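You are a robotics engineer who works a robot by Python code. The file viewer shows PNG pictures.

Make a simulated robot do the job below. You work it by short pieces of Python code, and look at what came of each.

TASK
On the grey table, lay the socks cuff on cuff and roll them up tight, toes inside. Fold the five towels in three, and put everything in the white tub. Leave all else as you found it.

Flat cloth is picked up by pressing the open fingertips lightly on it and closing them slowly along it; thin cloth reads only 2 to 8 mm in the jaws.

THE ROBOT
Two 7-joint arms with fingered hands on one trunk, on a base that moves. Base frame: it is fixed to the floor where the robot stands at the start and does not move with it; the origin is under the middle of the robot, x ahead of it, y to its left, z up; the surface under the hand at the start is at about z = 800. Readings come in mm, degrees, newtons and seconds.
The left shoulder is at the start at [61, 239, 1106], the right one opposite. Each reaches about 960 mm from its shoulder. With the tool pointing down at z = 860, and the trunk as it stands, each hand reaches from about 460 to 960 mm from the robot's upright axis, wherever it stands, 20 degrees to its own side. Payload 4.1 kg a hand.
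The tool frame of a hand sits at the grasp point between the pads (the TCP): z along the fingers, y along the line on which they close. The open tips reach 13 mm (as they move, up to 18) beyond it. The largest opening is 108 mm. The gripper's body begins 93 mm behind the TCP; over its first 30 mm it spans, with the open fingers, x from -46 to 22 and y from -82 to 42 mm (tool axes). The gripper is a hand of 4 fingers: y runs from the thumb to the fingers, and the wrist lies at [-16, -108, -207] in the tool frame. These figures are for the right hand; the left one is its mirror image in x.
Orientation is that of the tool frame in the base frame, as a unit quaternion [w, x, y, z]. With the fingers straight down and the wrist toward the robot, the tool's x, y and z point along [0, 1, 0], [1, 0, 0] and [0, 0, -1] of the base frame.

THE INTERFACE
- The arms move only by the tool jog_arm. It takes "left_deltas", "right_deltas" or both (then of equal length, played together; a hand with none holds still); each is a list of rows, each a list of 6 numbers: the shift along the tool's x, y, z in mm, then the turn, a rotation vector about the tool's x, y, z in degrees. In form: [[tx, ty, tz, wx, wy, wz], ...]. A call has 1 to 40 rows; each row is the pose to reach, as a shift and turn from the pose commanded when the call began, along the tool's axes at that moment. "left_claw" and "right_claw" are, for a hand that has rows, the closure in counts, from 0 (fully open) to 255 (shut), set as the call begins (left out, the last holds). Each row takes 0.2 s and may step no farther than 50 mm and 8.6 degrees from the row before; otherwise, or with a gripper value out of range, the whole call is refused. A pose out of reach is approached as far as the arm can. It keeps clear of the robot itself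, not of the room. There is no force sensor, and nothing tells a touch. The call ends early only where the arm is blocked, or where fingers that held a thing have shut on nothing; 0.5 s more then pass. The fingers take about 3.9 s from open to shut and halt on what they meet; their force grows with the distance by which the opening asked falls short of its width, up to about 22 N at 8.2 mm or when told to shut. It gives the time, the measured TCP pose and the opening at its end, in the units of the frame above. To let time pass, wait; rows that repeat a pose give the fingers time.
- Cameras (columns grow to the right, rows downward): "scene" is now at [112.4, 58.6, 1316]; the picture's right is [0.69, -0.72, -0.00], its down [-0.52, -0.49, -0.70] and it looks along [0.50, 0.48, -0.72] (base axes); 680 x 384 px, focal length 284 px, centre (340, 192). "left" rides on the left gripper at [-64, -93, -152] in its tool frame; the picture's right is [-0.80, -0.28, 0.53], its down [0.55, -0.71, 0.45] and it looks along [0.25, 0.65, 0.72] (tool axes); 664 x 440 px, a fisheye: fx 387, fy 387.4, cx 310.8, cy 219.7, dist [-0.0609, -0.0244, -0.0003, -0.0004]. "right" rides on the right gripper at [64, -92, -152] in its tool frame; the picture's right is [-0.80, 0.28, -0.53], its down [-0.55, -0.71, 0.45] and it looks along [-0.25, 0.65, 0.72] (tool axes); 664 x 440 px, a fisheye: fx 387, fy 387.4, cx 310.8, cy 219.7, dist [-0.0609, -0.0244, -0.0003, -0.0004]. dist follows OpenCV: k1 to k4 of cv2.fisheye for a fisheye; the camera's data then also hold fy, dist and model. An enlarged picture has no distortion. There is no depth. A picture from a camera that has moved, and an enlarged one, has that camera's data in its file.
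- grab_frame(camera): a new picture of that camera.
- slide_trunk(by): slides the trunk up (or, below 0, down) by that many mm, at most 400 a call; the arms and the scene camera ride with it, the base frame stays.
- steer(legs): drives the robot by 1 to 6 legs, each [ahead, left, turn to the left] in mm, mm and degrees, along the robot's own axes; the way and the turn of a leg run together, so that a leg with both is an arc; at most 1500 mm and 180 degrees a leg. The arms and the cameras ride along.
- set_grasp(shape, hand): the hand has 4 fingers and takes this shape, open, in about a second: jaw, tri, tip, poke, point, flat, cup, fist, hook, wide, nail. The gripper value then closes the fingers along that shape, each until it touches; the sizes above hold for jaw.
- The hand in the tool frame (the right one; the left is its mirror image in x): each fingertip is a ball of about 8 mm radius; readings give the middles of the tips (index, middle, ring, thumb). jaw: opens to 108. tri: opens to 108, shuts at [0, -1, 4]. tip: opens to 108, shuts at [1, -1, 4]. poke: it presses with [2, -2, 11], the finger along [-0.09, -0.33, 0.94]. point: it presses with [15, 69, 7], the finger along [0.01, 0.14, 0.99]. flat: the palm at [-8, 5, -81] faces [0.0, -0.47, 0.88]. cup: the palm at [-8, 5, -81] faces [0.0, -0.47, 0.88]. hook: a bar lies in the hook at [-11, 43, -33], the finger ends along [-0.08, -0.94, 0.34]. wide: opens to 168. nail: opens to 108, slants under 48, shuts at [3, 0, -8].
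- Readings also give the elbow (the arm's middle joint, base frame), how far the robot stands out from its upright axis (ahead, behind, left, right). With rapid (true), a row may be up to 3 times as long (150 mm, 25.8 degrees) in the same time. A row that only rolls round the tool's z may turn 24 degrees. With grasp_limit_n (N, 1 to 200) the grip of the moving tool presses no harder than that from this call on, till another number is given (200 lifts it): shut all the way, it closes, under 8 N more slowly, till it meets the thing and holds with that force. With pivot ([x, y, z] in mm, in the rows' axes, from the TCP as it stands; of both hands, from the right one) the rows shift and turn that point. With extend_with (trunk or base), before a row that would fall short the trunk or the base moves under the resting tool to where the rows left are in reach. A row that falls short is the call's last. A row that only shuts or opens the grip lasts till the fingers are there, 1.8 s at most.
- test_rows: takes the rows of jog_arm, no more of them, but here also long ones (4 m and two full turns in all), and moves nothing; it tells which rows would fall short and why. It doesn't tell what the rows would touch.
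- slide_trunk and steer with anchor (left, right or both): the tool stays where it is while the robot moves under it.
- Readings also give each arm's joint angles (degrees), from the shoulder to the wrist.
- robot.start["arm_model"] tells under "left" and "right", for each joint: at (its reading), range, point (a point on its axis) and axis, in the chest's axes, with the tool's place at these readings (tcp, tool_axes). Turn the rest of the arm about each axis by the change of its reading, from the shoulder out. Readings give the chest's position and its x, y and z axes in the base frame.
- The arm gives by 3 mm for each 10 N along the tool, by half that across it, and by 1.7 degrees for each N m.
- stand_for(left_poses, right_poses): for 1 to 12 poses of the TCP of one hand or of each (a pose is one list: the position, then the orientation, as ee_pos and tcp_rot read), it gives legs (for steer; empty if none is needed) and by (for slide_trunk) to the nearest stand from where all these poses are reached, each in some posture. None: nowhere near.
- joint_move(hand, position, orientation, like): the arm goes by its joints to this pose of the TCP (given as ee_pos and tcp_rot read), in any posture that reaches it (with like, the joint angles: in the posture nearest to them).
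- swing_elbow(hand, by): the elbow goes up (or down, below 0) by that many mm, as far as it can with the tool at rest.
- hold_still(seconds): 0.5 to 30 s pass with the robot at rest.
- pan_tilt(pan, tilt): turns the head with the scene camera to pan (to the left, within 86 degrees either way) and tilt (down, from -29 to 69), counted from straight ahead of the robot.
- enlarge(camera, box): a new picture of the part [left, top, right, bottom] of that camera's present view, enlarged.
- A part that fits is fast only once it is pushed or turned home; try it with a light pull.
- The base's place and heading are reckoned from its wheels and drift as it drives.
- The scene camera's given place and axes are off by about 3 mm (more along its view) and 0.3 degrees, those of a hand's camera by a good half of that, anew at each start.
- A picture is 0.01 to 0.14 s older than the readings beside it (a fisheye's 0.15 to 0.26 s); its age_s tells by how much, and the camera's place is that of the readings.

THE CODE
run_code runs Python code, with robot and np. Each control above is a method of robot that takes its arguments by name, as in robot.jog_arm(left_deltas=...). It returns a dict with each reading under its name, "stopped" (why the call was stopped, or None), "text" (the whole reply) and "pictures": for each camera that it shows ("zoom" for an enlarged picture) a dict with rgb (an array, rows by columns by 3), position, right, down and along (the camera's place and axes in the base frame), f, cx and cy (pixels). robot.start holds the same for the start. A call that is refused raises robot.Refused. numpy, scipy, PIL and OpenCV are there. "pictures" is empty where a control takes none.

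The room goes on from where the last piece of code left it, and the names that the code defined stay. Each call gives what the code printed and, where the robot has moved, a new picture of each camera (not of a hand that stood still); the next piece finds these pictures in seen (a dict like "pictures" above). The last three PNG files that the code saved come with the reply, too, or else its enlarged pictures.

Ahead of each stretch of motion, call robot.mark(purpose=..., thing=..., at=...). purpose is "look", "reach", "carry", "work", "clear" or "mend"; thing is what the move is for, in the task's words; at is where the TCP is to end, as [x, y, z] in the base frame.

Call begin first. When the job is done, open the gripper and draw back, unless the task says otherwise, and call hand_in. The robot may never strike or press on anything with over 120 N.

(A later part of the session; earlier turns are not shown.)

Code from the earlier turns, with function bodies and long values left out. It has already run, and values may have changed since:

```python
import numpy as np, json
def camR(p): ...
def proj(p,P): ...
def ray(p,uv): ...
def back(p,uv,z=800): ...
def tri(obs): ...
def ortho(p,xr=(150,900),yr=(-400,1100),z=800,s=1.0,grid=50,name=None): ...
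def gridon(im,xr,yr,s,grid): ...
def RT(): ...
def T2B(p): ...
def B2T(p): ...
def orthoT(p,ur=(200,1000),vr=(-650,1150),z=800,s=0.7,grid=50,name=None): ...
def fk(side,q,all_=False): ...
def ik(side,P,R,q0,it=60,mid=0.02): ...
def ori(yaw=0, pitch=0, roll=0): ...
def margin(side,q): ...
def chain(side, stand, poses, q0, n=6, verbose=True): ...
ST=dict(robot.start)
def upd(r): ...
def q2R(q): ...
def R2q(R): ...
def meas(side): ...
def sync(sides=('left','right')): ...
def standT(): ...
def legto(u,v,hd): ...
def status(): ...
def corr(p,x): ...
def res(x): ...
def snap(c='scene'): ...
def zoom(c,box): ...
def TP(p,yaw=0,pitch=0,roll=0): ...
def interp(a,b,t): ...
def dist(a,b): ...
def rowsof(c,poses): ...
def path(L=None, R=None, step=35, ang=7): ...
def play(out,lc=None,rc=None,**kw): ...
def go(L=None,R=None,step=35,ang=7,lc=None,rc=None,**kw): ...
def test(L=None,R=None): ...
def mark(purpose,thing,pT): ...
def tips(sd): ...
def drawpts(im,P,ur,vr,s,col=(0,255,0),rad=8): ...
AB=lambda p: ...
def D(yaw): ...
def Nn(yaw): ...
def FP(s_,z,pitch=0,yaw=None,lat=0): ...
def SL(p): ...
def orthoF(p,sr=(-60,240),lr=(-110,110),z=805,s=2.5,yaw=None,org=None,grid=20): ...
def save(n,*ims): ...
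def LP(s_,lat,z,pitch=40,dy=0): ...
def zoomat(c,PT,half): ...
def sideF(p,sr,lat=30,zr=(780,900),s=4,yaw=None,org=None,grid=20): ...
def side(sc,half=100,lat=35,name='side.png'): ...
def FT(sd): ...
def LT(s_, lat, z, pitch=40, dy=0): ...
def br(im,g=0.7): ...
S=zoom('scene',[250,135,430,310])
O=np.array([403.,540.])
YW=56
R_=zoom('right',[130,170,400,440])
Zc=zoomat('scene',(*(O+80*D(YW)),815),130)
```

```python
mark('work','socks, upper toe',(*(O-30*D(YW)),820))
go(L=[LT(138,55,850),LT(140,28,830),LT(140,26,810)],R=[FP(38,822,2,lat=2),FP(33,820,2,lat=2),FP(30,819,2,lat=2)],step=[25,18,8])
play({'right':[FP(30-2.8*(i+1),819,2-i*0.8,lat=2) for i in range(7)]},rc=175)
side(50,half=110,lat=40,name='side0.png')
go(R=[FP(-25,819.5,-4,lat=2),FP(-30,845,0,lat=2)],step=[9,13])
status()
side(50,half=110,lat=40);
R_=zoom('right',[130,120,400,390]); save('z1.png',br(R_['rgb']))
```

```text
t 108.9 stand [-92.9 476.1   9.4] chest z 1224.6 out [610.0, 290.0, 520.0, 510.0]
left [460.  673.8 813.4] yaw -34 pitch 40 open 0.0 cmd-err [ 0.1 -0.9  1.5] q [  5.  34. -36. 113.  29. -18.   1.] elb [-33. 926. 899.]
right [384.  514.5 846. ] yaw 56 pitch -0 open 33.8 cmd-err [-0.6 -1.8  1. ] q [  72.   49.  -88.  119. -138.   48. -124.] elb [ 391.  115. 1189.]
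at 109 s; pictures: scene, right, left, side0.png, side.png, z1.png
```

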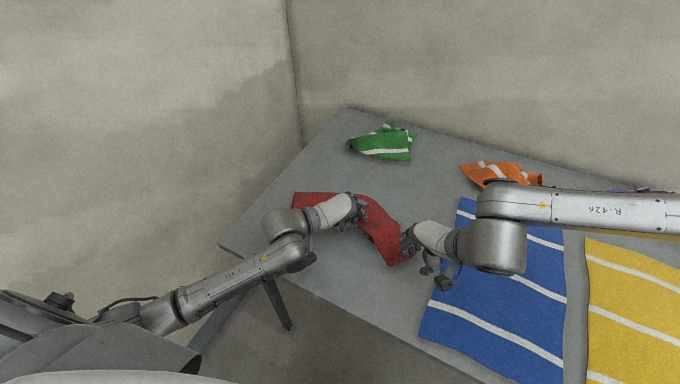

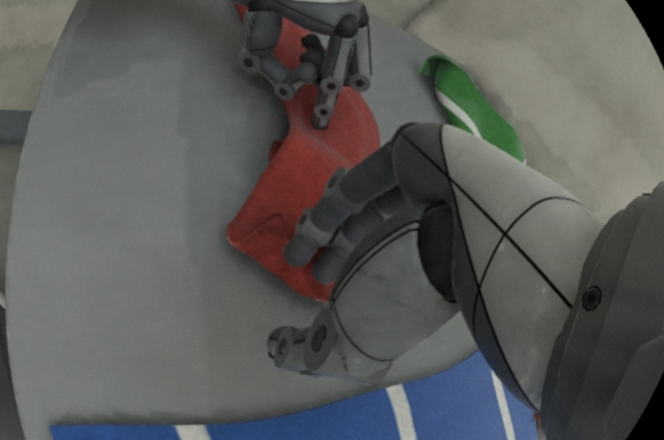

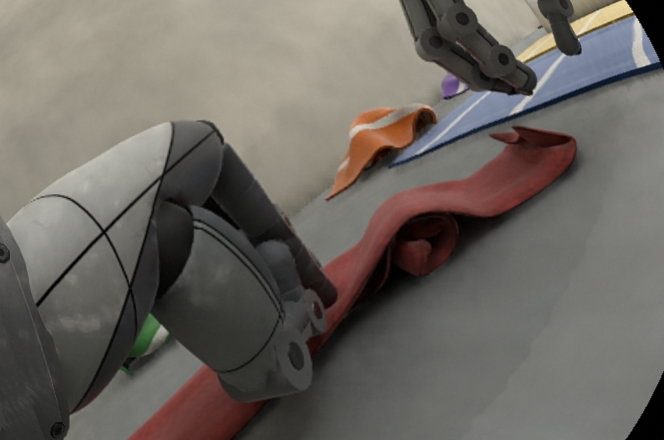

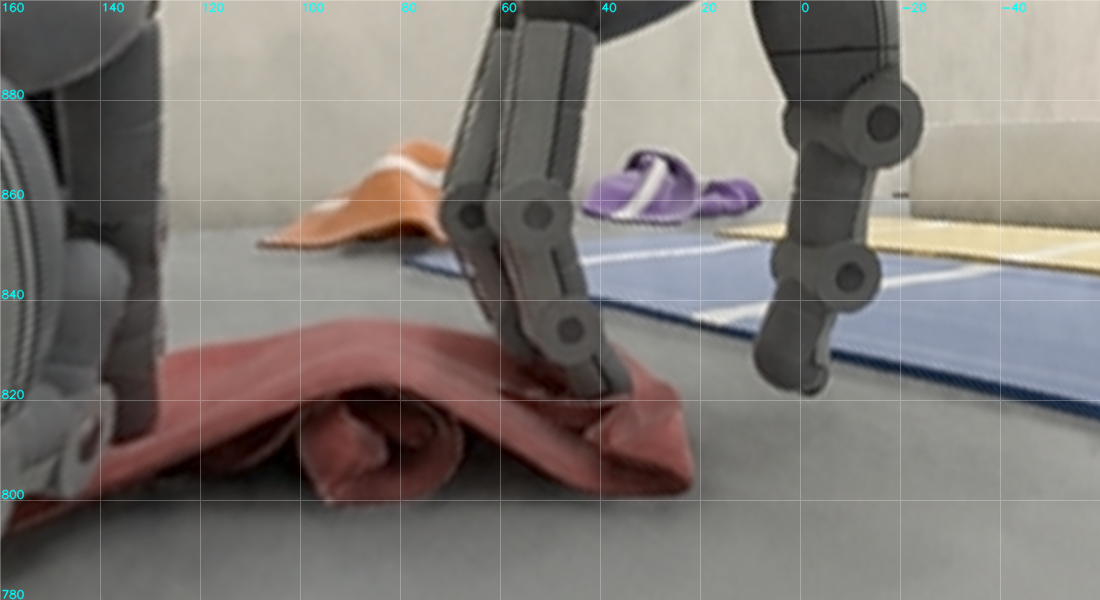

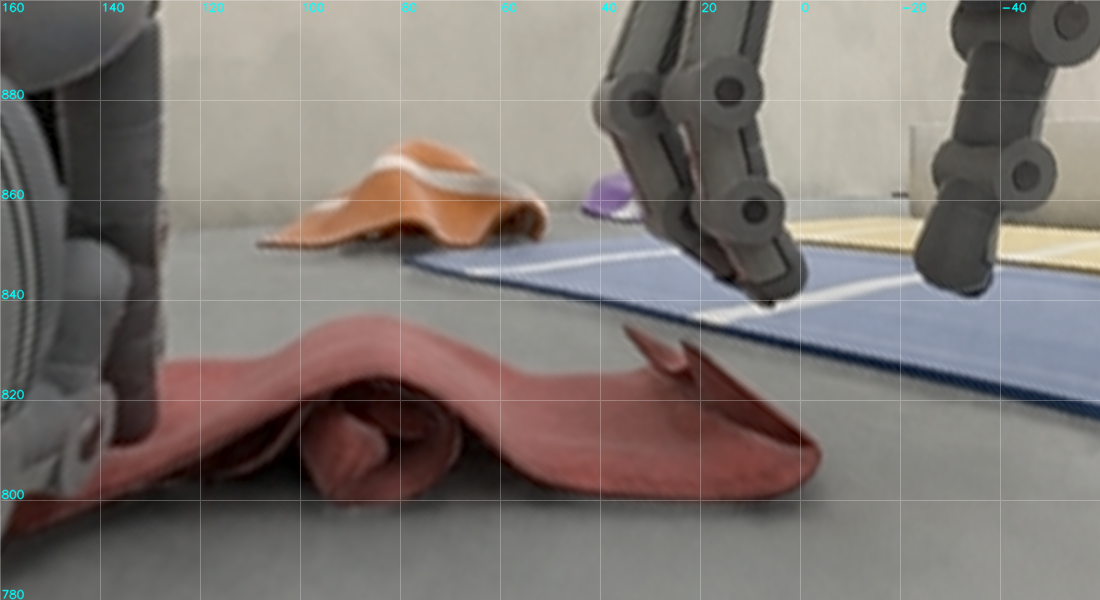

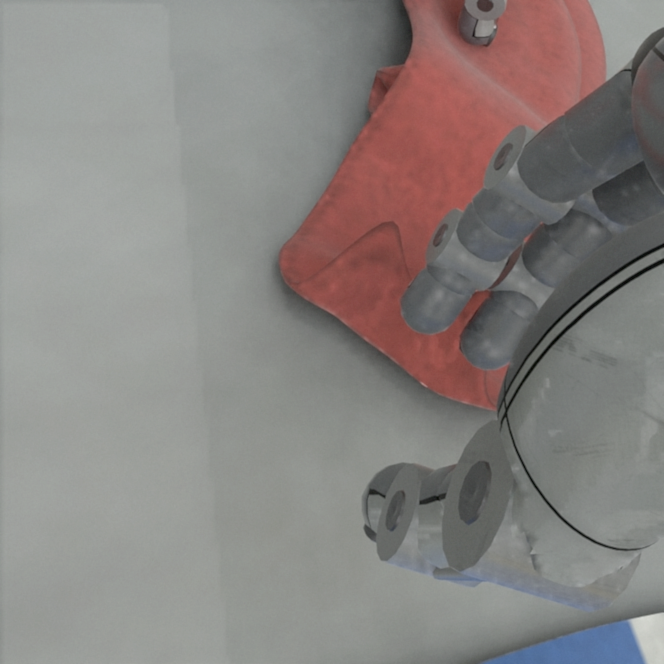

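```python
mark('work','socks, upper toe',(*(O+17*D(YW)),813))
go(R=[FP(20,858,0,lat=2),FP(47,845,0,lat=2),FP(47,814.5,-1,lat=2)],step=[14,10,9],rc=240)
print(ST['right_opening'],FT('right'))
n=11
play({'right':[FP(47-30*(i+1)/n,814.5,-1-1.5*np.sin(np.pi*(i+1)/n)+3*((i+1)/n)**3,lat=2) for i in range(n)]+[FP(17,813,2,lat=2)]},rc=104)
status(); print(FT('right'))
side(50,half=110,lat=40);
R_=zoom('right',[130,170,400,440]); save('z1.png',br(R_['rgb']))
```

```text
6.0 [[ 55.4  11.1 811.9]
 [ 55.7  -8.1 811.6]
 [ 55.2 -24.8 814.5]
 [ 32.7   1.9 812.2]]
t 114.8 stand [-92.9 476.1   9.4] chest z 1224.6 out [610.0, 290.0, 520.0, 480.0]
left [459.5 674.  814.4] yaw -34 pitch 40 open 0.0 cmd-err [-0.5 -0.7  2.5] q [  5.  34. -36. 113.  29. -18.   1.] elb [-33. 927. 899.]
right [409.9 553.  814.8] yaw 56 pitch 2 open 54.9 cmd-err [-0.9 -2.2  1.8] q [  69.   43.  -88.  110. -140.   45. -126.] elb [ 397.  147. 1160.]
[[ 51.8  10.8 810.9]
 [ 52.4  -8.1 811.4]
 [ 48.2 -25.9 815.1]
 [-16.8  -1.4 810.4]]
at 115 s; pictures: scene, right, side.png, z1.png
```

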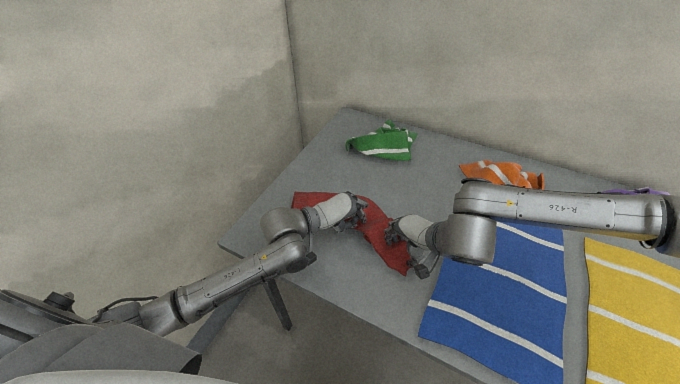

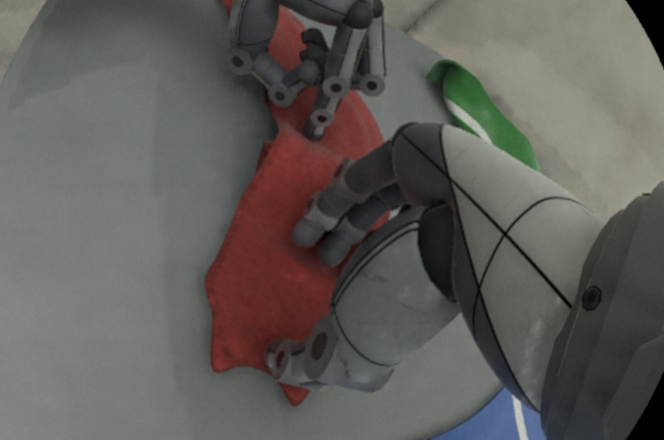

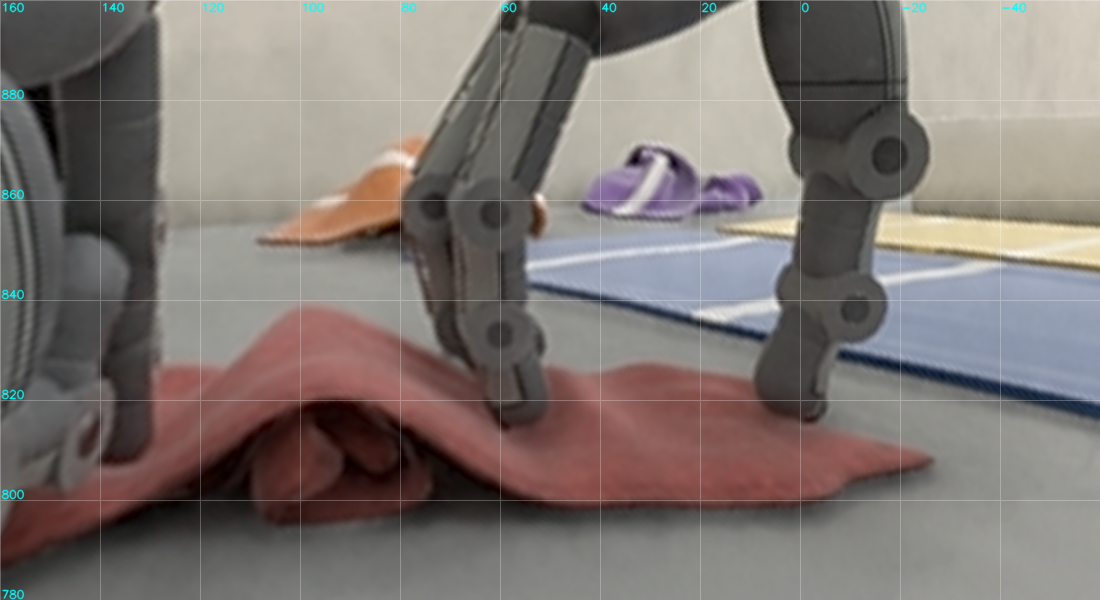

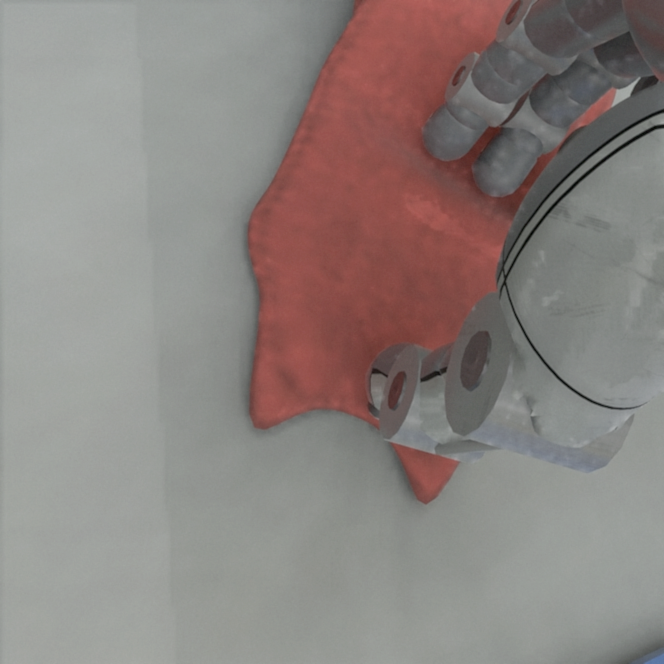

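```python
def FA(s_,z,pitch,op,lat=0,who='fing',yaw=None):
    # pose that puts the middle of the fingertips (or thumb) at s,z for an opening op
    y=(op/2+8)*(1 if who=='fing' else -1); zt=4.4 if who=='fing' else 3.3; a=np.radians(pitch)
    ds=y*np.cos(a)+zt*np.sin(a); dz=y*np.sin(a)-zt*np.cos(a)
    return FP(s_-ds,z-dz,pitch,yaw,lat)
def claw(op): return int(round(np.clip(255*(1-op/108.),0,255)))
mark('work','socks, tuck the toe under',(*(O+42*D(YW)),817))
n=10
play({'right':[FP(17+27*(i+1)/n,812.8,2,lat=2) for i in range(n)]+[FP(44,812.8,2,lat=2)]},rc=255,grasp_limit_n=200)
side(50,half=110,lat=40,name='side0.png')
go(R=[FP(42,817,18,lat=2),FP(39,818,35,lat=2)],ang=6)
side(50,half=110,lat=40,name='side1.png')
n=11; rows=[]
for i in range(n):
    op=max(0,5.6*(i+0.5)-3); p=float(np.degrees(np.arcsin(min(0.57,9/(op+16)))))
    rows.append(FA(49,818.5-3*(i+1)/n,p,op,lat=2))
play({'right':rows+[rows[-1]]},rc=claw(56))
status(); print(FT('right'))
side(50,half=110,lat=40);
```

```text
Traceback (most recent call last):
  File "code46", line 18, in <module>
    play({'right':rows+[rows[-1]]},rc=claw(56))
    ~~~~^^^^^^^^^^^^^^^^^^^^^^^^^^^^^^^^^^^^^^^
  File "code13", line 49, in play
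    r=upd(robot.jog_arm(**args))
          ~~~~~~~~~~~~~^^^^^^^^
Refused: row 2 steps farther than a row can; nothing moved
at 121 s; pictures: scene, right, side0.png, side1.png
```

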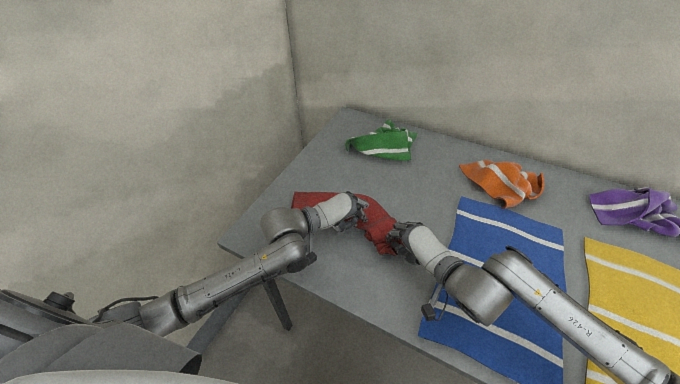

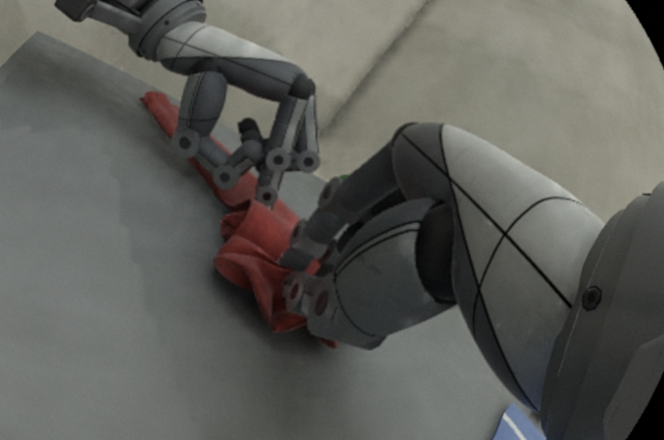

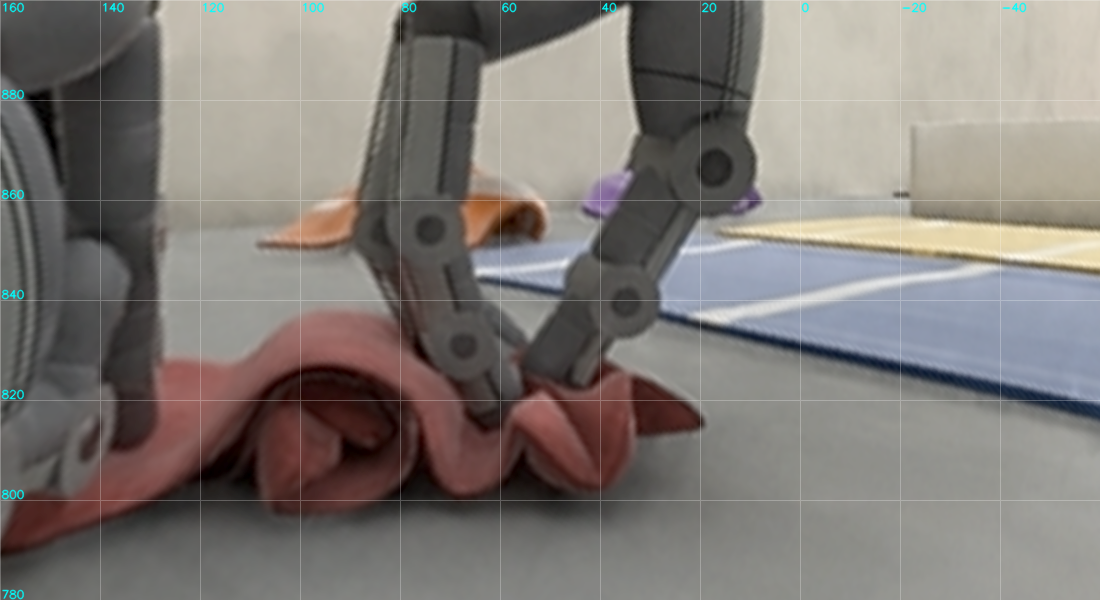

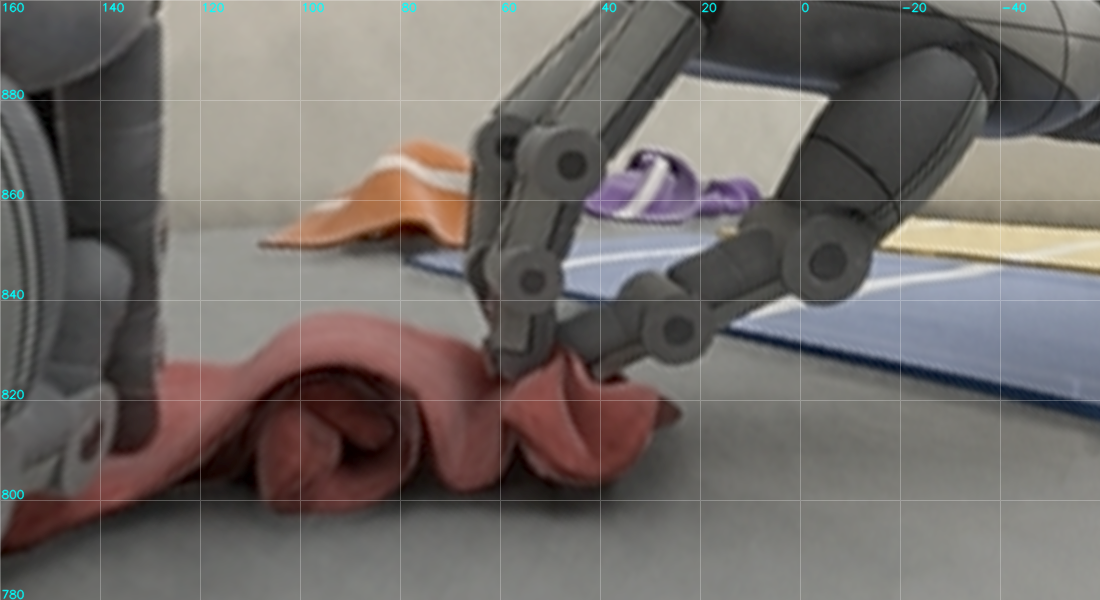

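```python
def GP(pt,z,yaw,pitch,op,who='thumb',roll=0):
    # pose with the thumb's (or fingers') tip middle at table point pt,z
    R=RT()@ori(yaw,pitch,roll); y=(op/2+8)*(1 if who=='fing' else -1); zt=4.4 if who=='fing' else 3.3
    if who=='mid': y=0; zt=4
    return (T2B((pt[0],pt[1],z))-R@np.array([0,y,zt]),R)
def XY(s_,lat=0): return O+s_*D(YW)+lat*Nn(YW)
print(FT('right'))
mark('work','socks, take the core of the roll',(*XY(80,10),815))
go(L=[LT(142,32,835),LT(165,115,866)],step=[12,25])
n=14; rows=[]
for i in range(n):
    t=(i+1)/n; op=min(70,max(0,5.6*(i+0.5)-3))
    rows.append(GP(XY(34+2*t,2+3*t),811.5+2*t,56+6*t,35-12*t,op))
play({'right':rows},rc=claw(70))
status(); print(FT('right'))
side(90,half=110,lat=40);
R_=zoom('right',[130,150,400,440]); save('z1.png',br(R_['rgb']))
Zc=zoomat('scene',(*XY(100),815),130); save('o1.png',orthoF(Zc,(-10,250),(-110,110),z=812,s=2.5),orthoF(snap('right'),(-10,250),(-110,110),z=812,s=2.5))
```

```text
[[ 53.6  10.7 823.5]
 [ 49.4  -8.1 821.4]
 [ 44.5 -24.9 823.1]
 [ 37.5   5.9 819.6]]
t 126.1 stand [-92.8 476.1   9.4] chest z 1224.1 out [600.0, 290.0, 600.0, 500.0]
left [400.  743.9 869.5] yaw -34 pitch 40 open 0.0 cmd-err [-0.1 -1.3  1.6] q [ -2.  49. -30. 126.  34. -16.   5.] elb [-91. 999. 958.]
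right [436.7 605.9 834. ] yaw 62 pitch 23 open 69.9 cmd-err [-0.2 -0.6  0.7] q [  43.   40.  -60.  107. -147.   34. -153.] elb [ 319.  108. 1021.]
[[113.2  22.4 846.6]
 [115.6   3.4 847.5]
 [116.2 -13.6 851.2]
 [ 35.3  -0.6 815.3]]
at 126 s; pictures: scene, right, left, side.png, z1.png, o1.png
```

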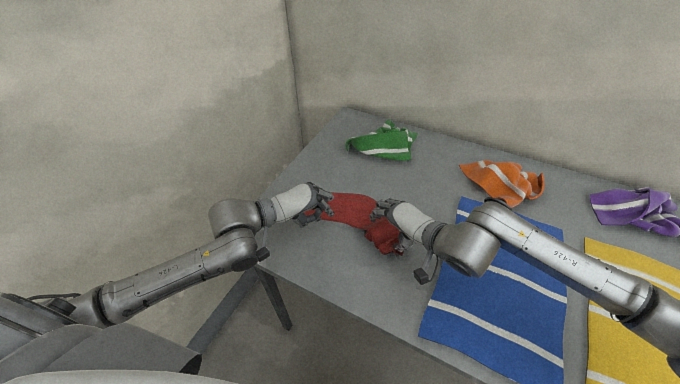

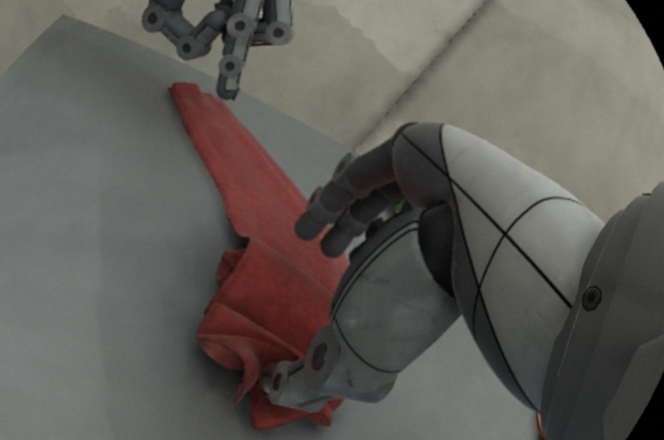

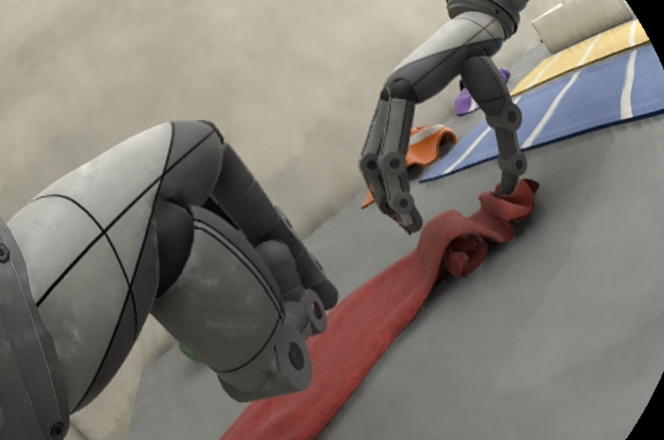

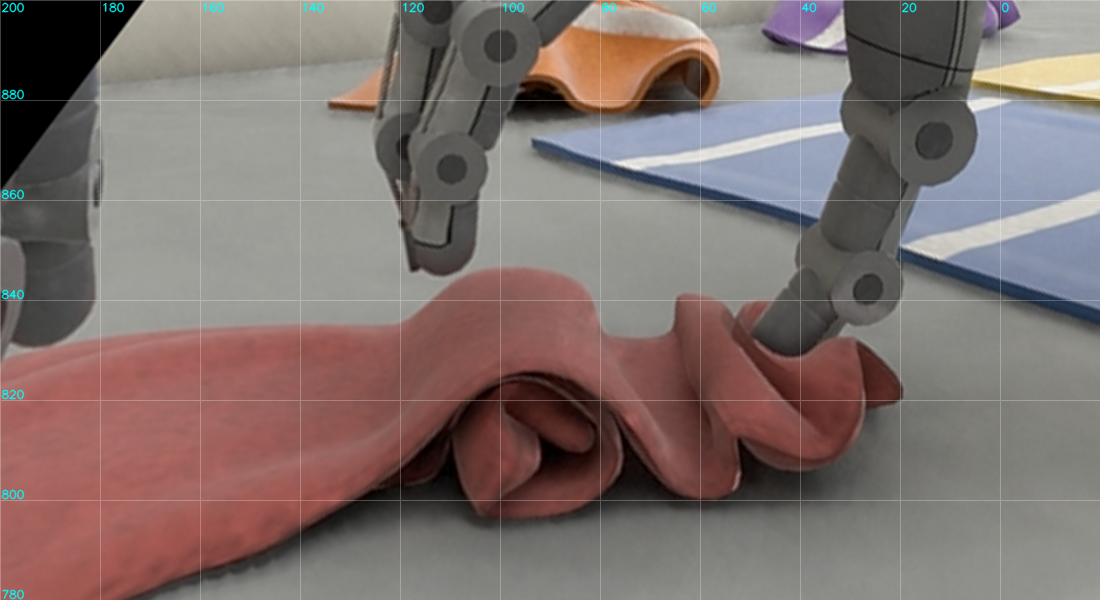

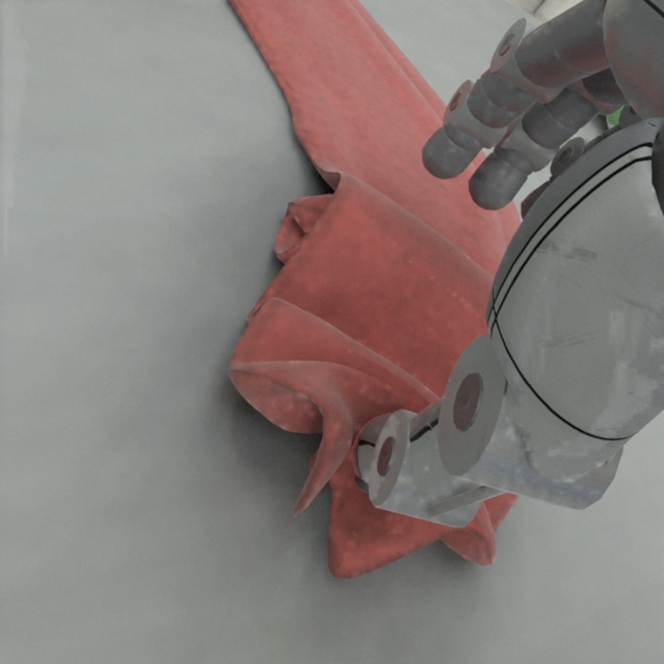

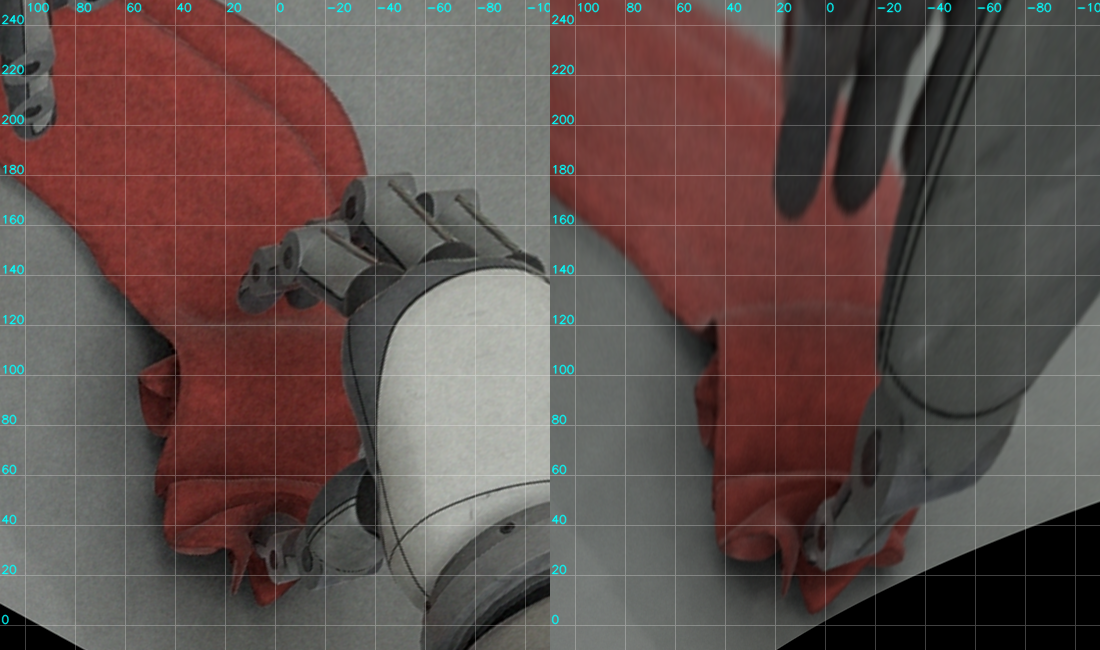

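```python
mark('work','socks, take the core of the roll',(*XY(100,10),815))
go(R=[GP(XY(40,4),813,62,10,70),GP(XY(44,5),812,62,1,70)],step=8,ang=6)
print(FT('right'))
n=11; rows=[]
for i in range(n):
    t=(i+1)/n; op=max(12,70-5.6*(i+0.5))
    rows.append(GP(XY(129-12*t,12),813,62,1,op,'fing'))
play({'right':rows+[rows[-1]]},rc=claw(12),grasp_limit_n=6)
status(); print(FT('right'))
side(100,half=100,lat=40);
R_=zoom('right',[130,170,400,440]); save('z1.png',br(R_['rgb']))
```

```text
[[127.3  23.5 813.1]
 [129.9   4.6 813.8]
 [131.9 -12.3 817.7]
 [ 44.2   0.7 813.2]]
t 130.9 stand [-92.8 476.1   9.4] chest z 1224.6 out [620.0, 290.0, 600.0, 420.0]
left [400.  744.  869.4] yaw -34 pitch 40 open 0.0 cmd-err [-0.2 -1.2  1.5] q [ -2.  48. -30. 126.  34. -16.   5.] elb [-92. 999. 959.]
right [451.1 630.7 817.8] yaw 62 pitch 1 open 13.8 cmd-err [-0.8 -0.6  0.6] q [  60.   32.  -71.   92. -128.   49. -156.] elb [ 385.  196. 1086.]
[[113.9  21.8 813.9]
 [115.5   3.7 813.1]
 [114.1 -15.2 816.8]
 [ 86.4   9.5 814.4]]
at 131 s; pictures: scene, right, side.png, z1.png
```

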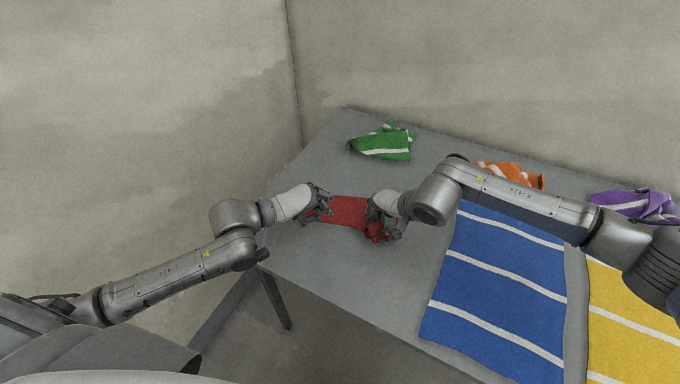

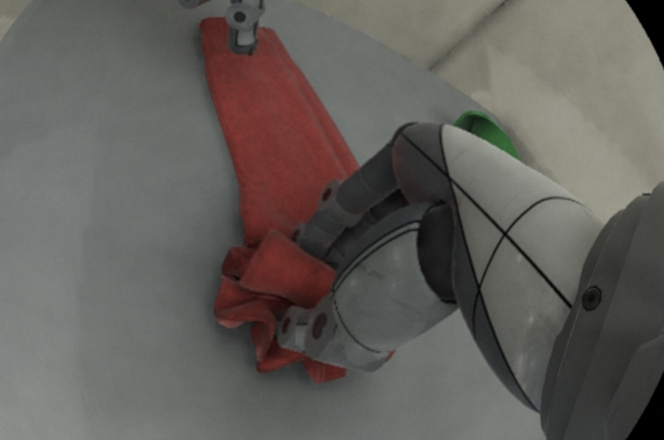

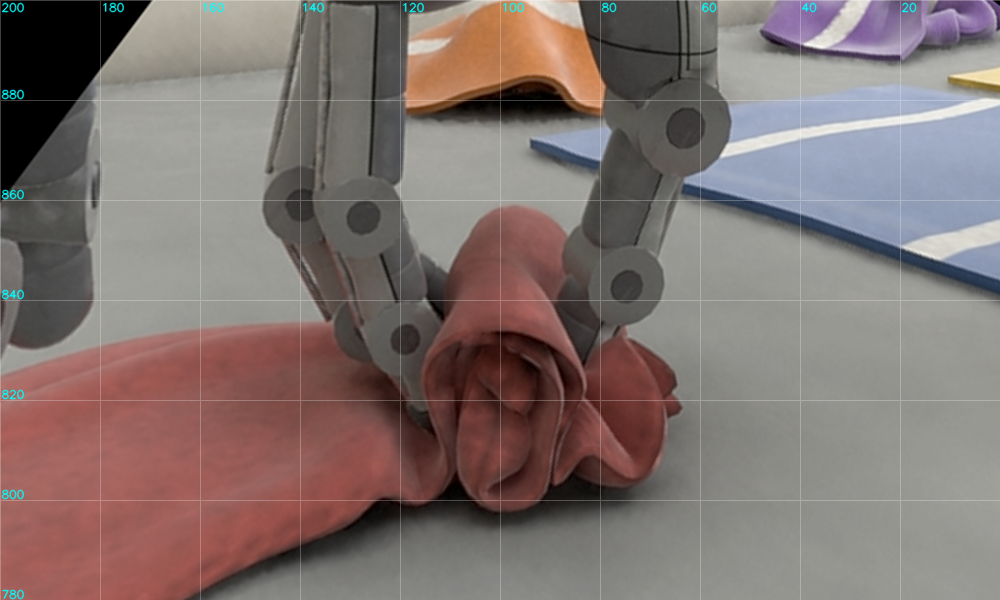

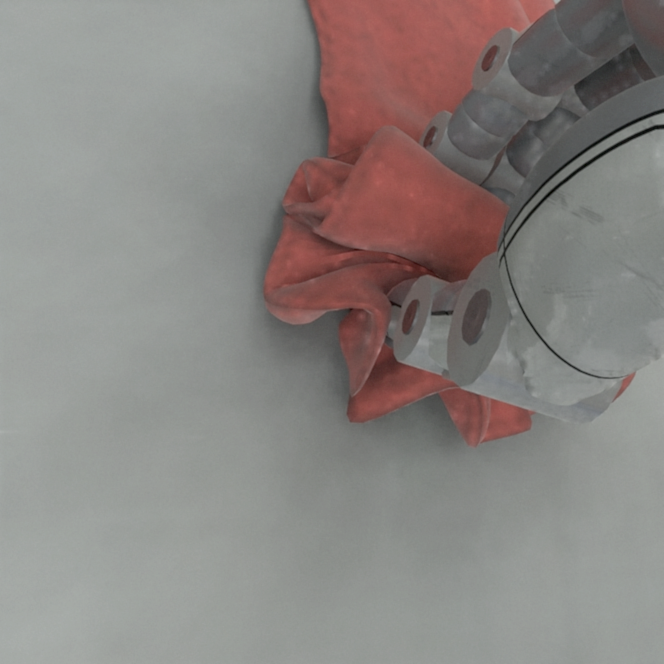

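```python
mark('work','socks, roll',(*XY(78,14),824))
W=[FP(100,828,14,yaw=64,lat=11),FP(96,836,32,yaw=67,lat=12),FP(88,832,45,yaw=70,lat=13),FP(76,824,45,yaw=70,lat=12)]
t_=test(R=W)
if 'every row is in reach' in t_['text']:
    go(R=W,step=8,ang=6)
status(); print(FT('right'))
side(80,half=100,lat=40);
R_=zoom('right',[130,170,400,440]); save('z1.png',br(R_['rgb']))
```

```text
every row is in reach
right fingertips at the last pose, as now bent (base frame): [[242.0, 717.0, 831.0], [260.0, 716.0, 831.0], [278.0, 710.0, 830.0], [250.0, 696.0, 811.0]]
t 133.8 stand [-92.8 476.1   9.4] chest z 1224.7 out [580.0, 290.0, 600.0, 520.0]
left [399.9 743.5 869.5] yaw -34 pitch 40 open 0.0 cmd-err [-0.2 -1.7  1.6] q [ -2.  48. -30. 126.  34. -16.   5.] elb [-91. 999. 959.]
right [435.1 608.8 824.7] yaw 70 pitch 45 open 9.4 cmd-err [-0.5 -1.   0.7] q [  37.   42.  -63.   98. -152.   -3. -157.] elb [ 291.   85. 1002.]
[[ 85.2  24.  830.3]
 [ 89.1   5.8 830.7]
 [ 87.6 -12.5 829. ]
 [ 66.5   9.9 810.7]]
at 134 s; pictures: scene, right, side.png, z1.png
```

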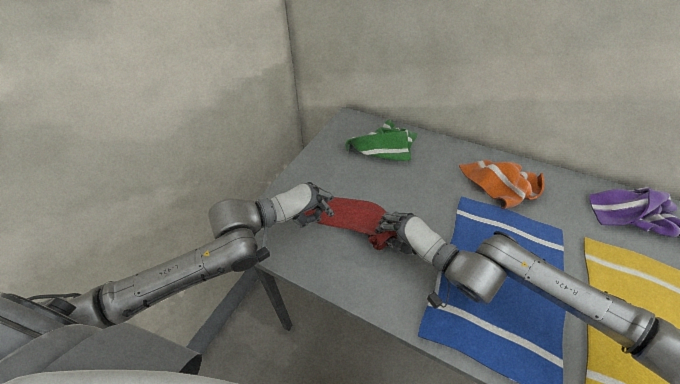

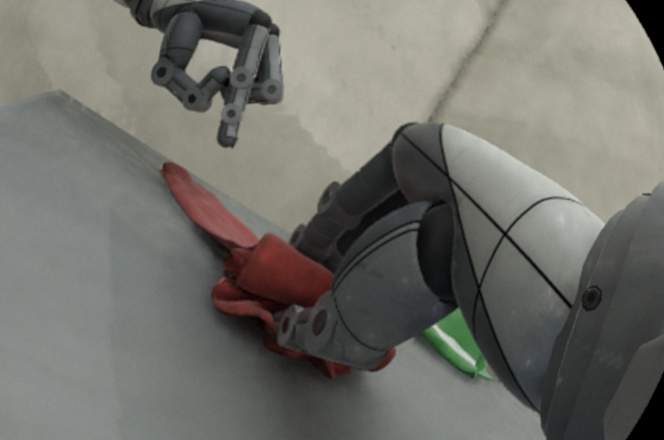

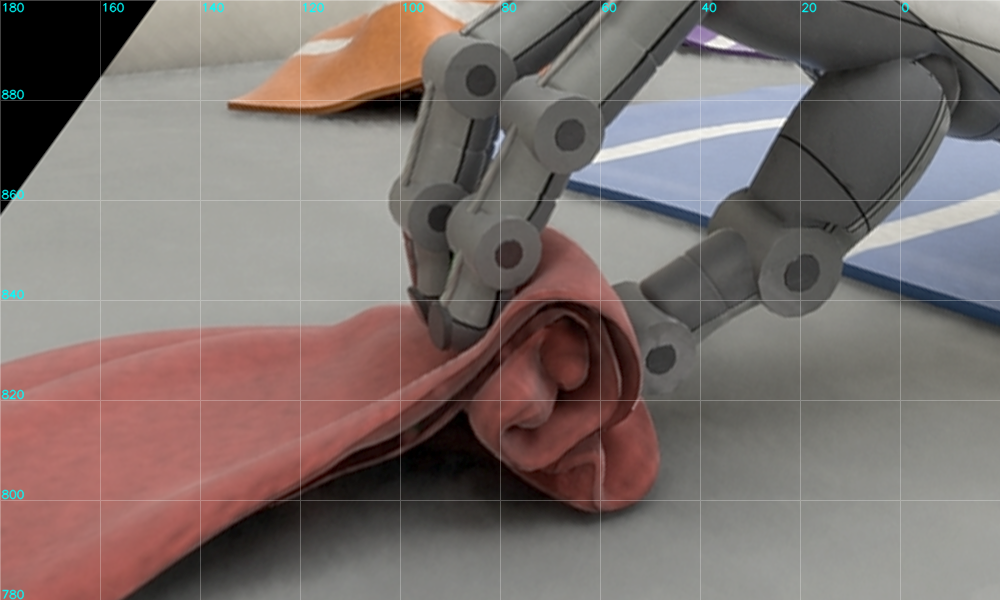

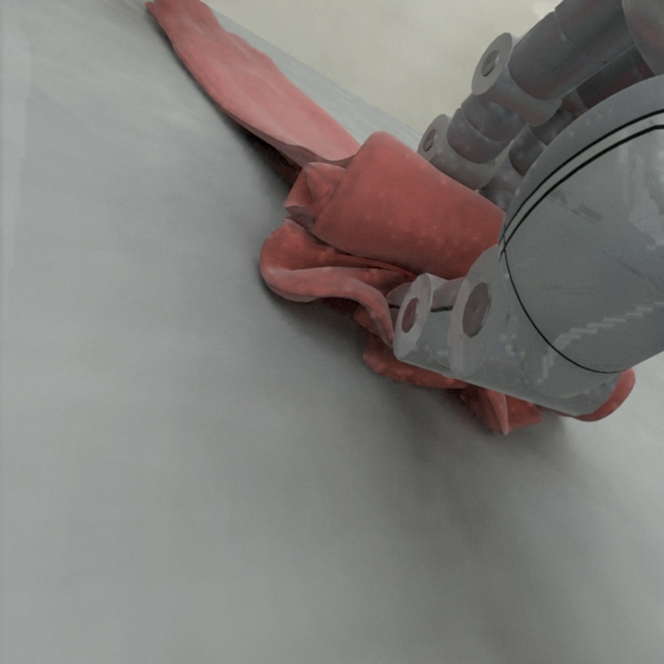

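```python
mark('work','socks, roll',(*XY(55,8),845))
n=9; rows=[]
for i in range(n):
    t=(i+1)/n; op=min(55,9+5.6*(i+0.5))
    zf=831+5*np.sin(t*np.pi*0.7); p=min(45,float(np.degrees(np.arcsin(min(0.75,(zf-815)/(op+16))))))
    p=max(p,45-6.5*(i+1))
    rows.append(GP(XY(88-20*t,13-4*t),zf,70,p,op,'fing'))
play({'right':rows},rc=claw(55))
side(70,half=100,lat=40,name='side0.png')
go(R=[GP(XY(72,10),856,70,10,55,'fing')],step=10)
status(); print(FT('right'))
side(70,half=100,lat=40);
R_=zoom('right',[130,150,400,440]); save('z1.png',br(R_['rgb']))
```

```text
t 137.1 stand [-92.9 476.1   9.4] chest z 1223.5 out [580.0, 290.0, 600.0, 500.0]
left [400.1 743.9 869.3] yaw -34 pitch 40 open 0.0 cmd-err [-0.1 -1.2  1.4] q [ -2.  49. -30. 126.  34. -16.   5.] elb [-92. 999. 958.]
right [422.  570.6 854.5] yaw 70 pitch 10 open 53.9 cmd-err [-0.7 -1.1  0.3] q [  64.   47.  -79.  107. -126.   32. -155.] elb [ 381.  112. 1144.]
[[ 68.2  17.5 856.6]
 [ 72.1  -0.1 857.5]
 [ 76.3 -15.9 860.8]
 [  4.4  -8.9 845.5]]
at 137 s; pictures: scene, right, side0.png, side.png, z1.png
```

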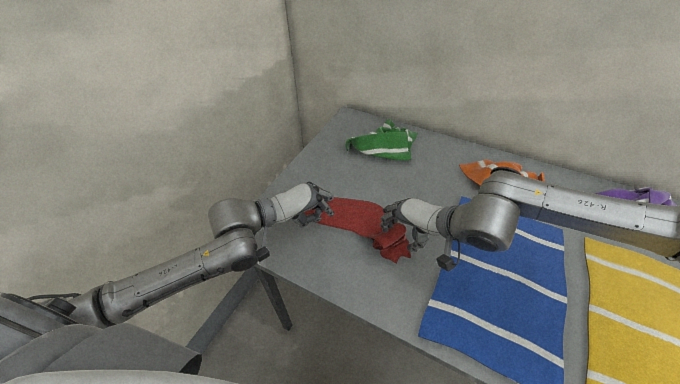

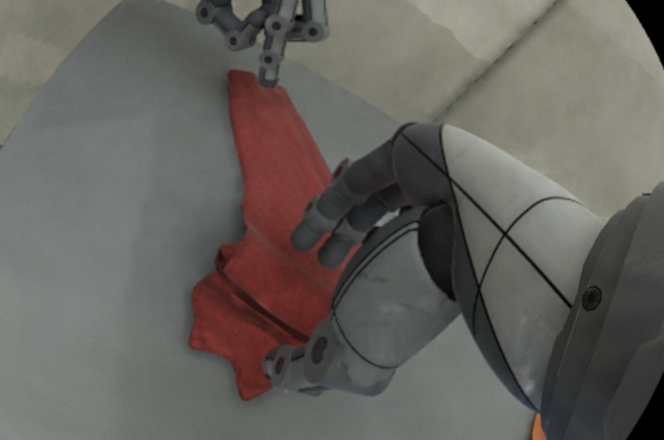

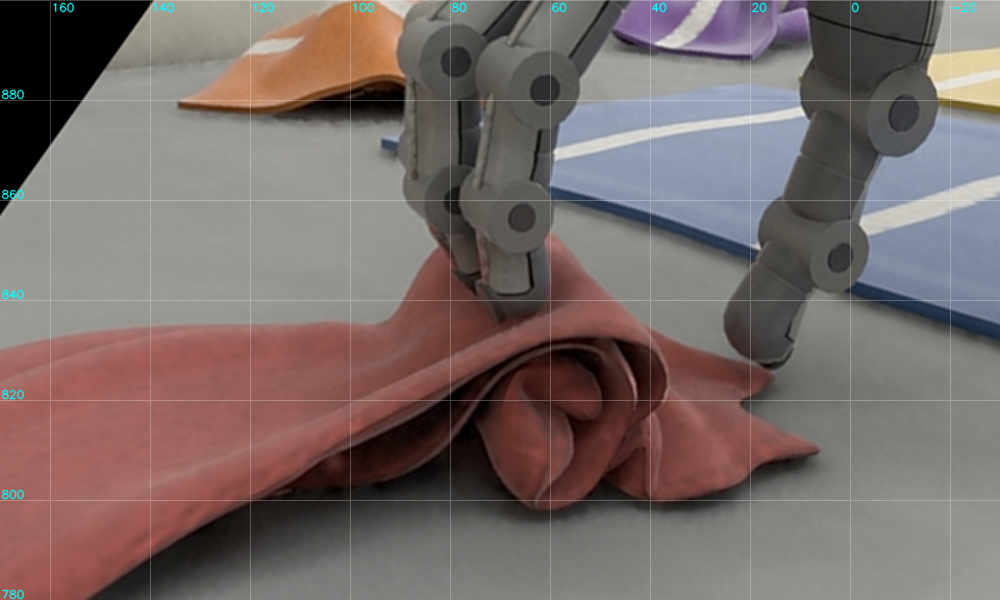

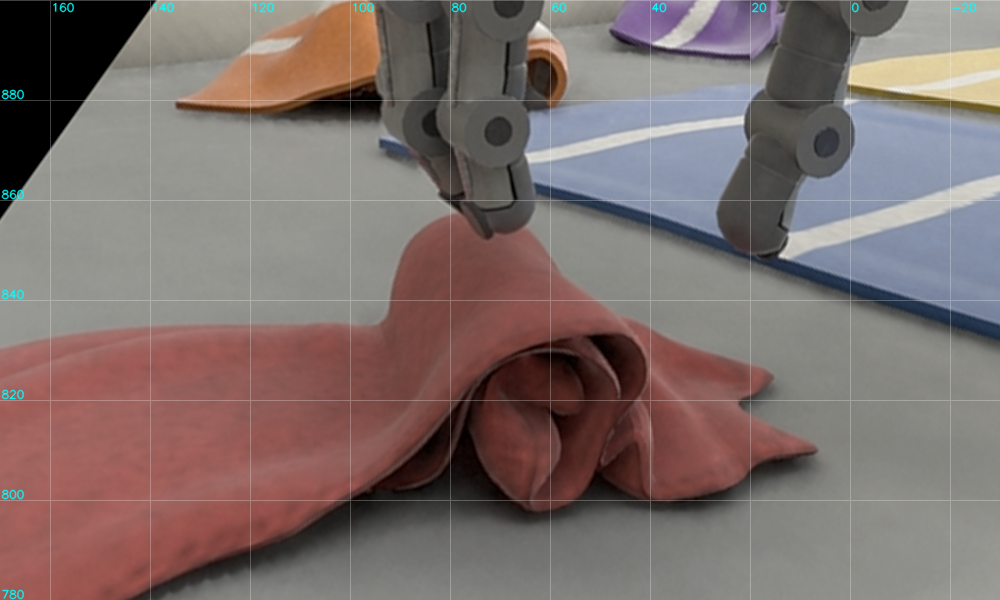

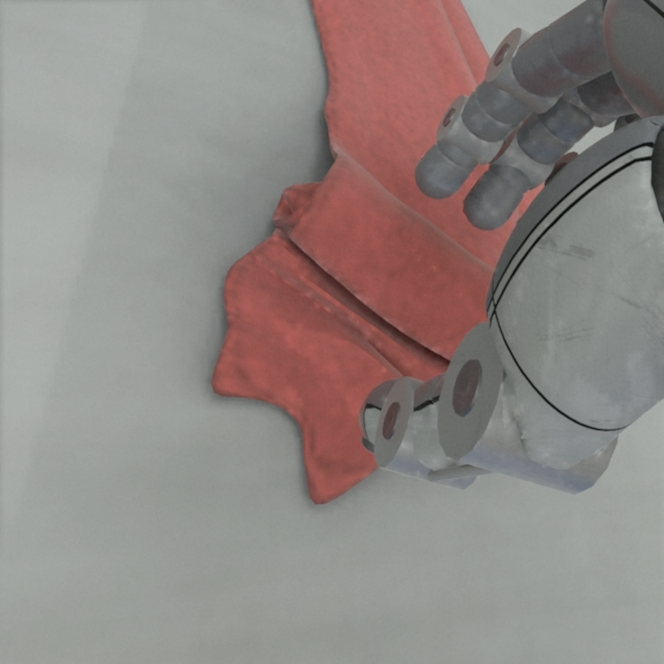

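```python
Zc=zoomat('scene',(430,680,815),200); save('z1.png',br(Zc['rgb'],.85))
ur=(300,580); vr=(500,900)
save('o1.png',orthoT(Zc,ur,vr,z=815,s=2),orthoT(snap('right'),ur,vr,z=815,s=2))
for st in [(-92.9,476,9.4,1224)]:
    chain('right',st,[((430,595,822),ori(75,-28)),((430,595,860),ori(75,10)),((410,550,830),ori(80,45)),((410,550,822),ori(90,-28)),((400,520,830),ori(90,45))],ST['right_joint angles'])
test(R=[TP((430,595,850),75,-28),TP((430,595,822),75,-28),TP((430,595,870),75,10),TP((410,550,830),80,45)]);
```

```text
r [430 595 822] q [  81.   29.  -93.   76.  -96.   59. -169.] err 67 12 marg 3 elbow [ 415.  257. 1202.]
r [430 595 860] q [  69.   43.  -84.   99. -112.   27. -169.] err 0 0 marg 3 elbow [ 389.  141. 1157.]
r [410 550 830] q [  58.   50.  -96.   94. -126.  -28. -169.] err 0 0 marg 3 elbow [ 348.   76. 1114.]
r [410 550 822] q [ 122.   -4. -144.   92. -161.  -14.  -65.] err 40 4 marg 3 elbow [ 303.  507. 1368.]
r [400 520 830] q [  54.   54.  -86.   96. -161.  -29. -138.] err 0 0 marg 3 elbow [ 332.   51. 1112.]
right hand would fall short: row 1, 2 (row 1: joint 7 at its end (1 is at the shoulder); short by 3.0 mm and 4.0 degrees; another posture of the arm reaches the last pose; with extend_with the robot looks for a place from which the rows are in reach)
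right fingertips at the last pose, as now bent (base frame): [[231.0, 667.0, 853.0], [249.0, 669.0, 853.0], [266.0, 668.0, 856.0], [248.0, 618.0, 804.0]]
at 137 s; pictures: scene, z1.png, o1.png
```

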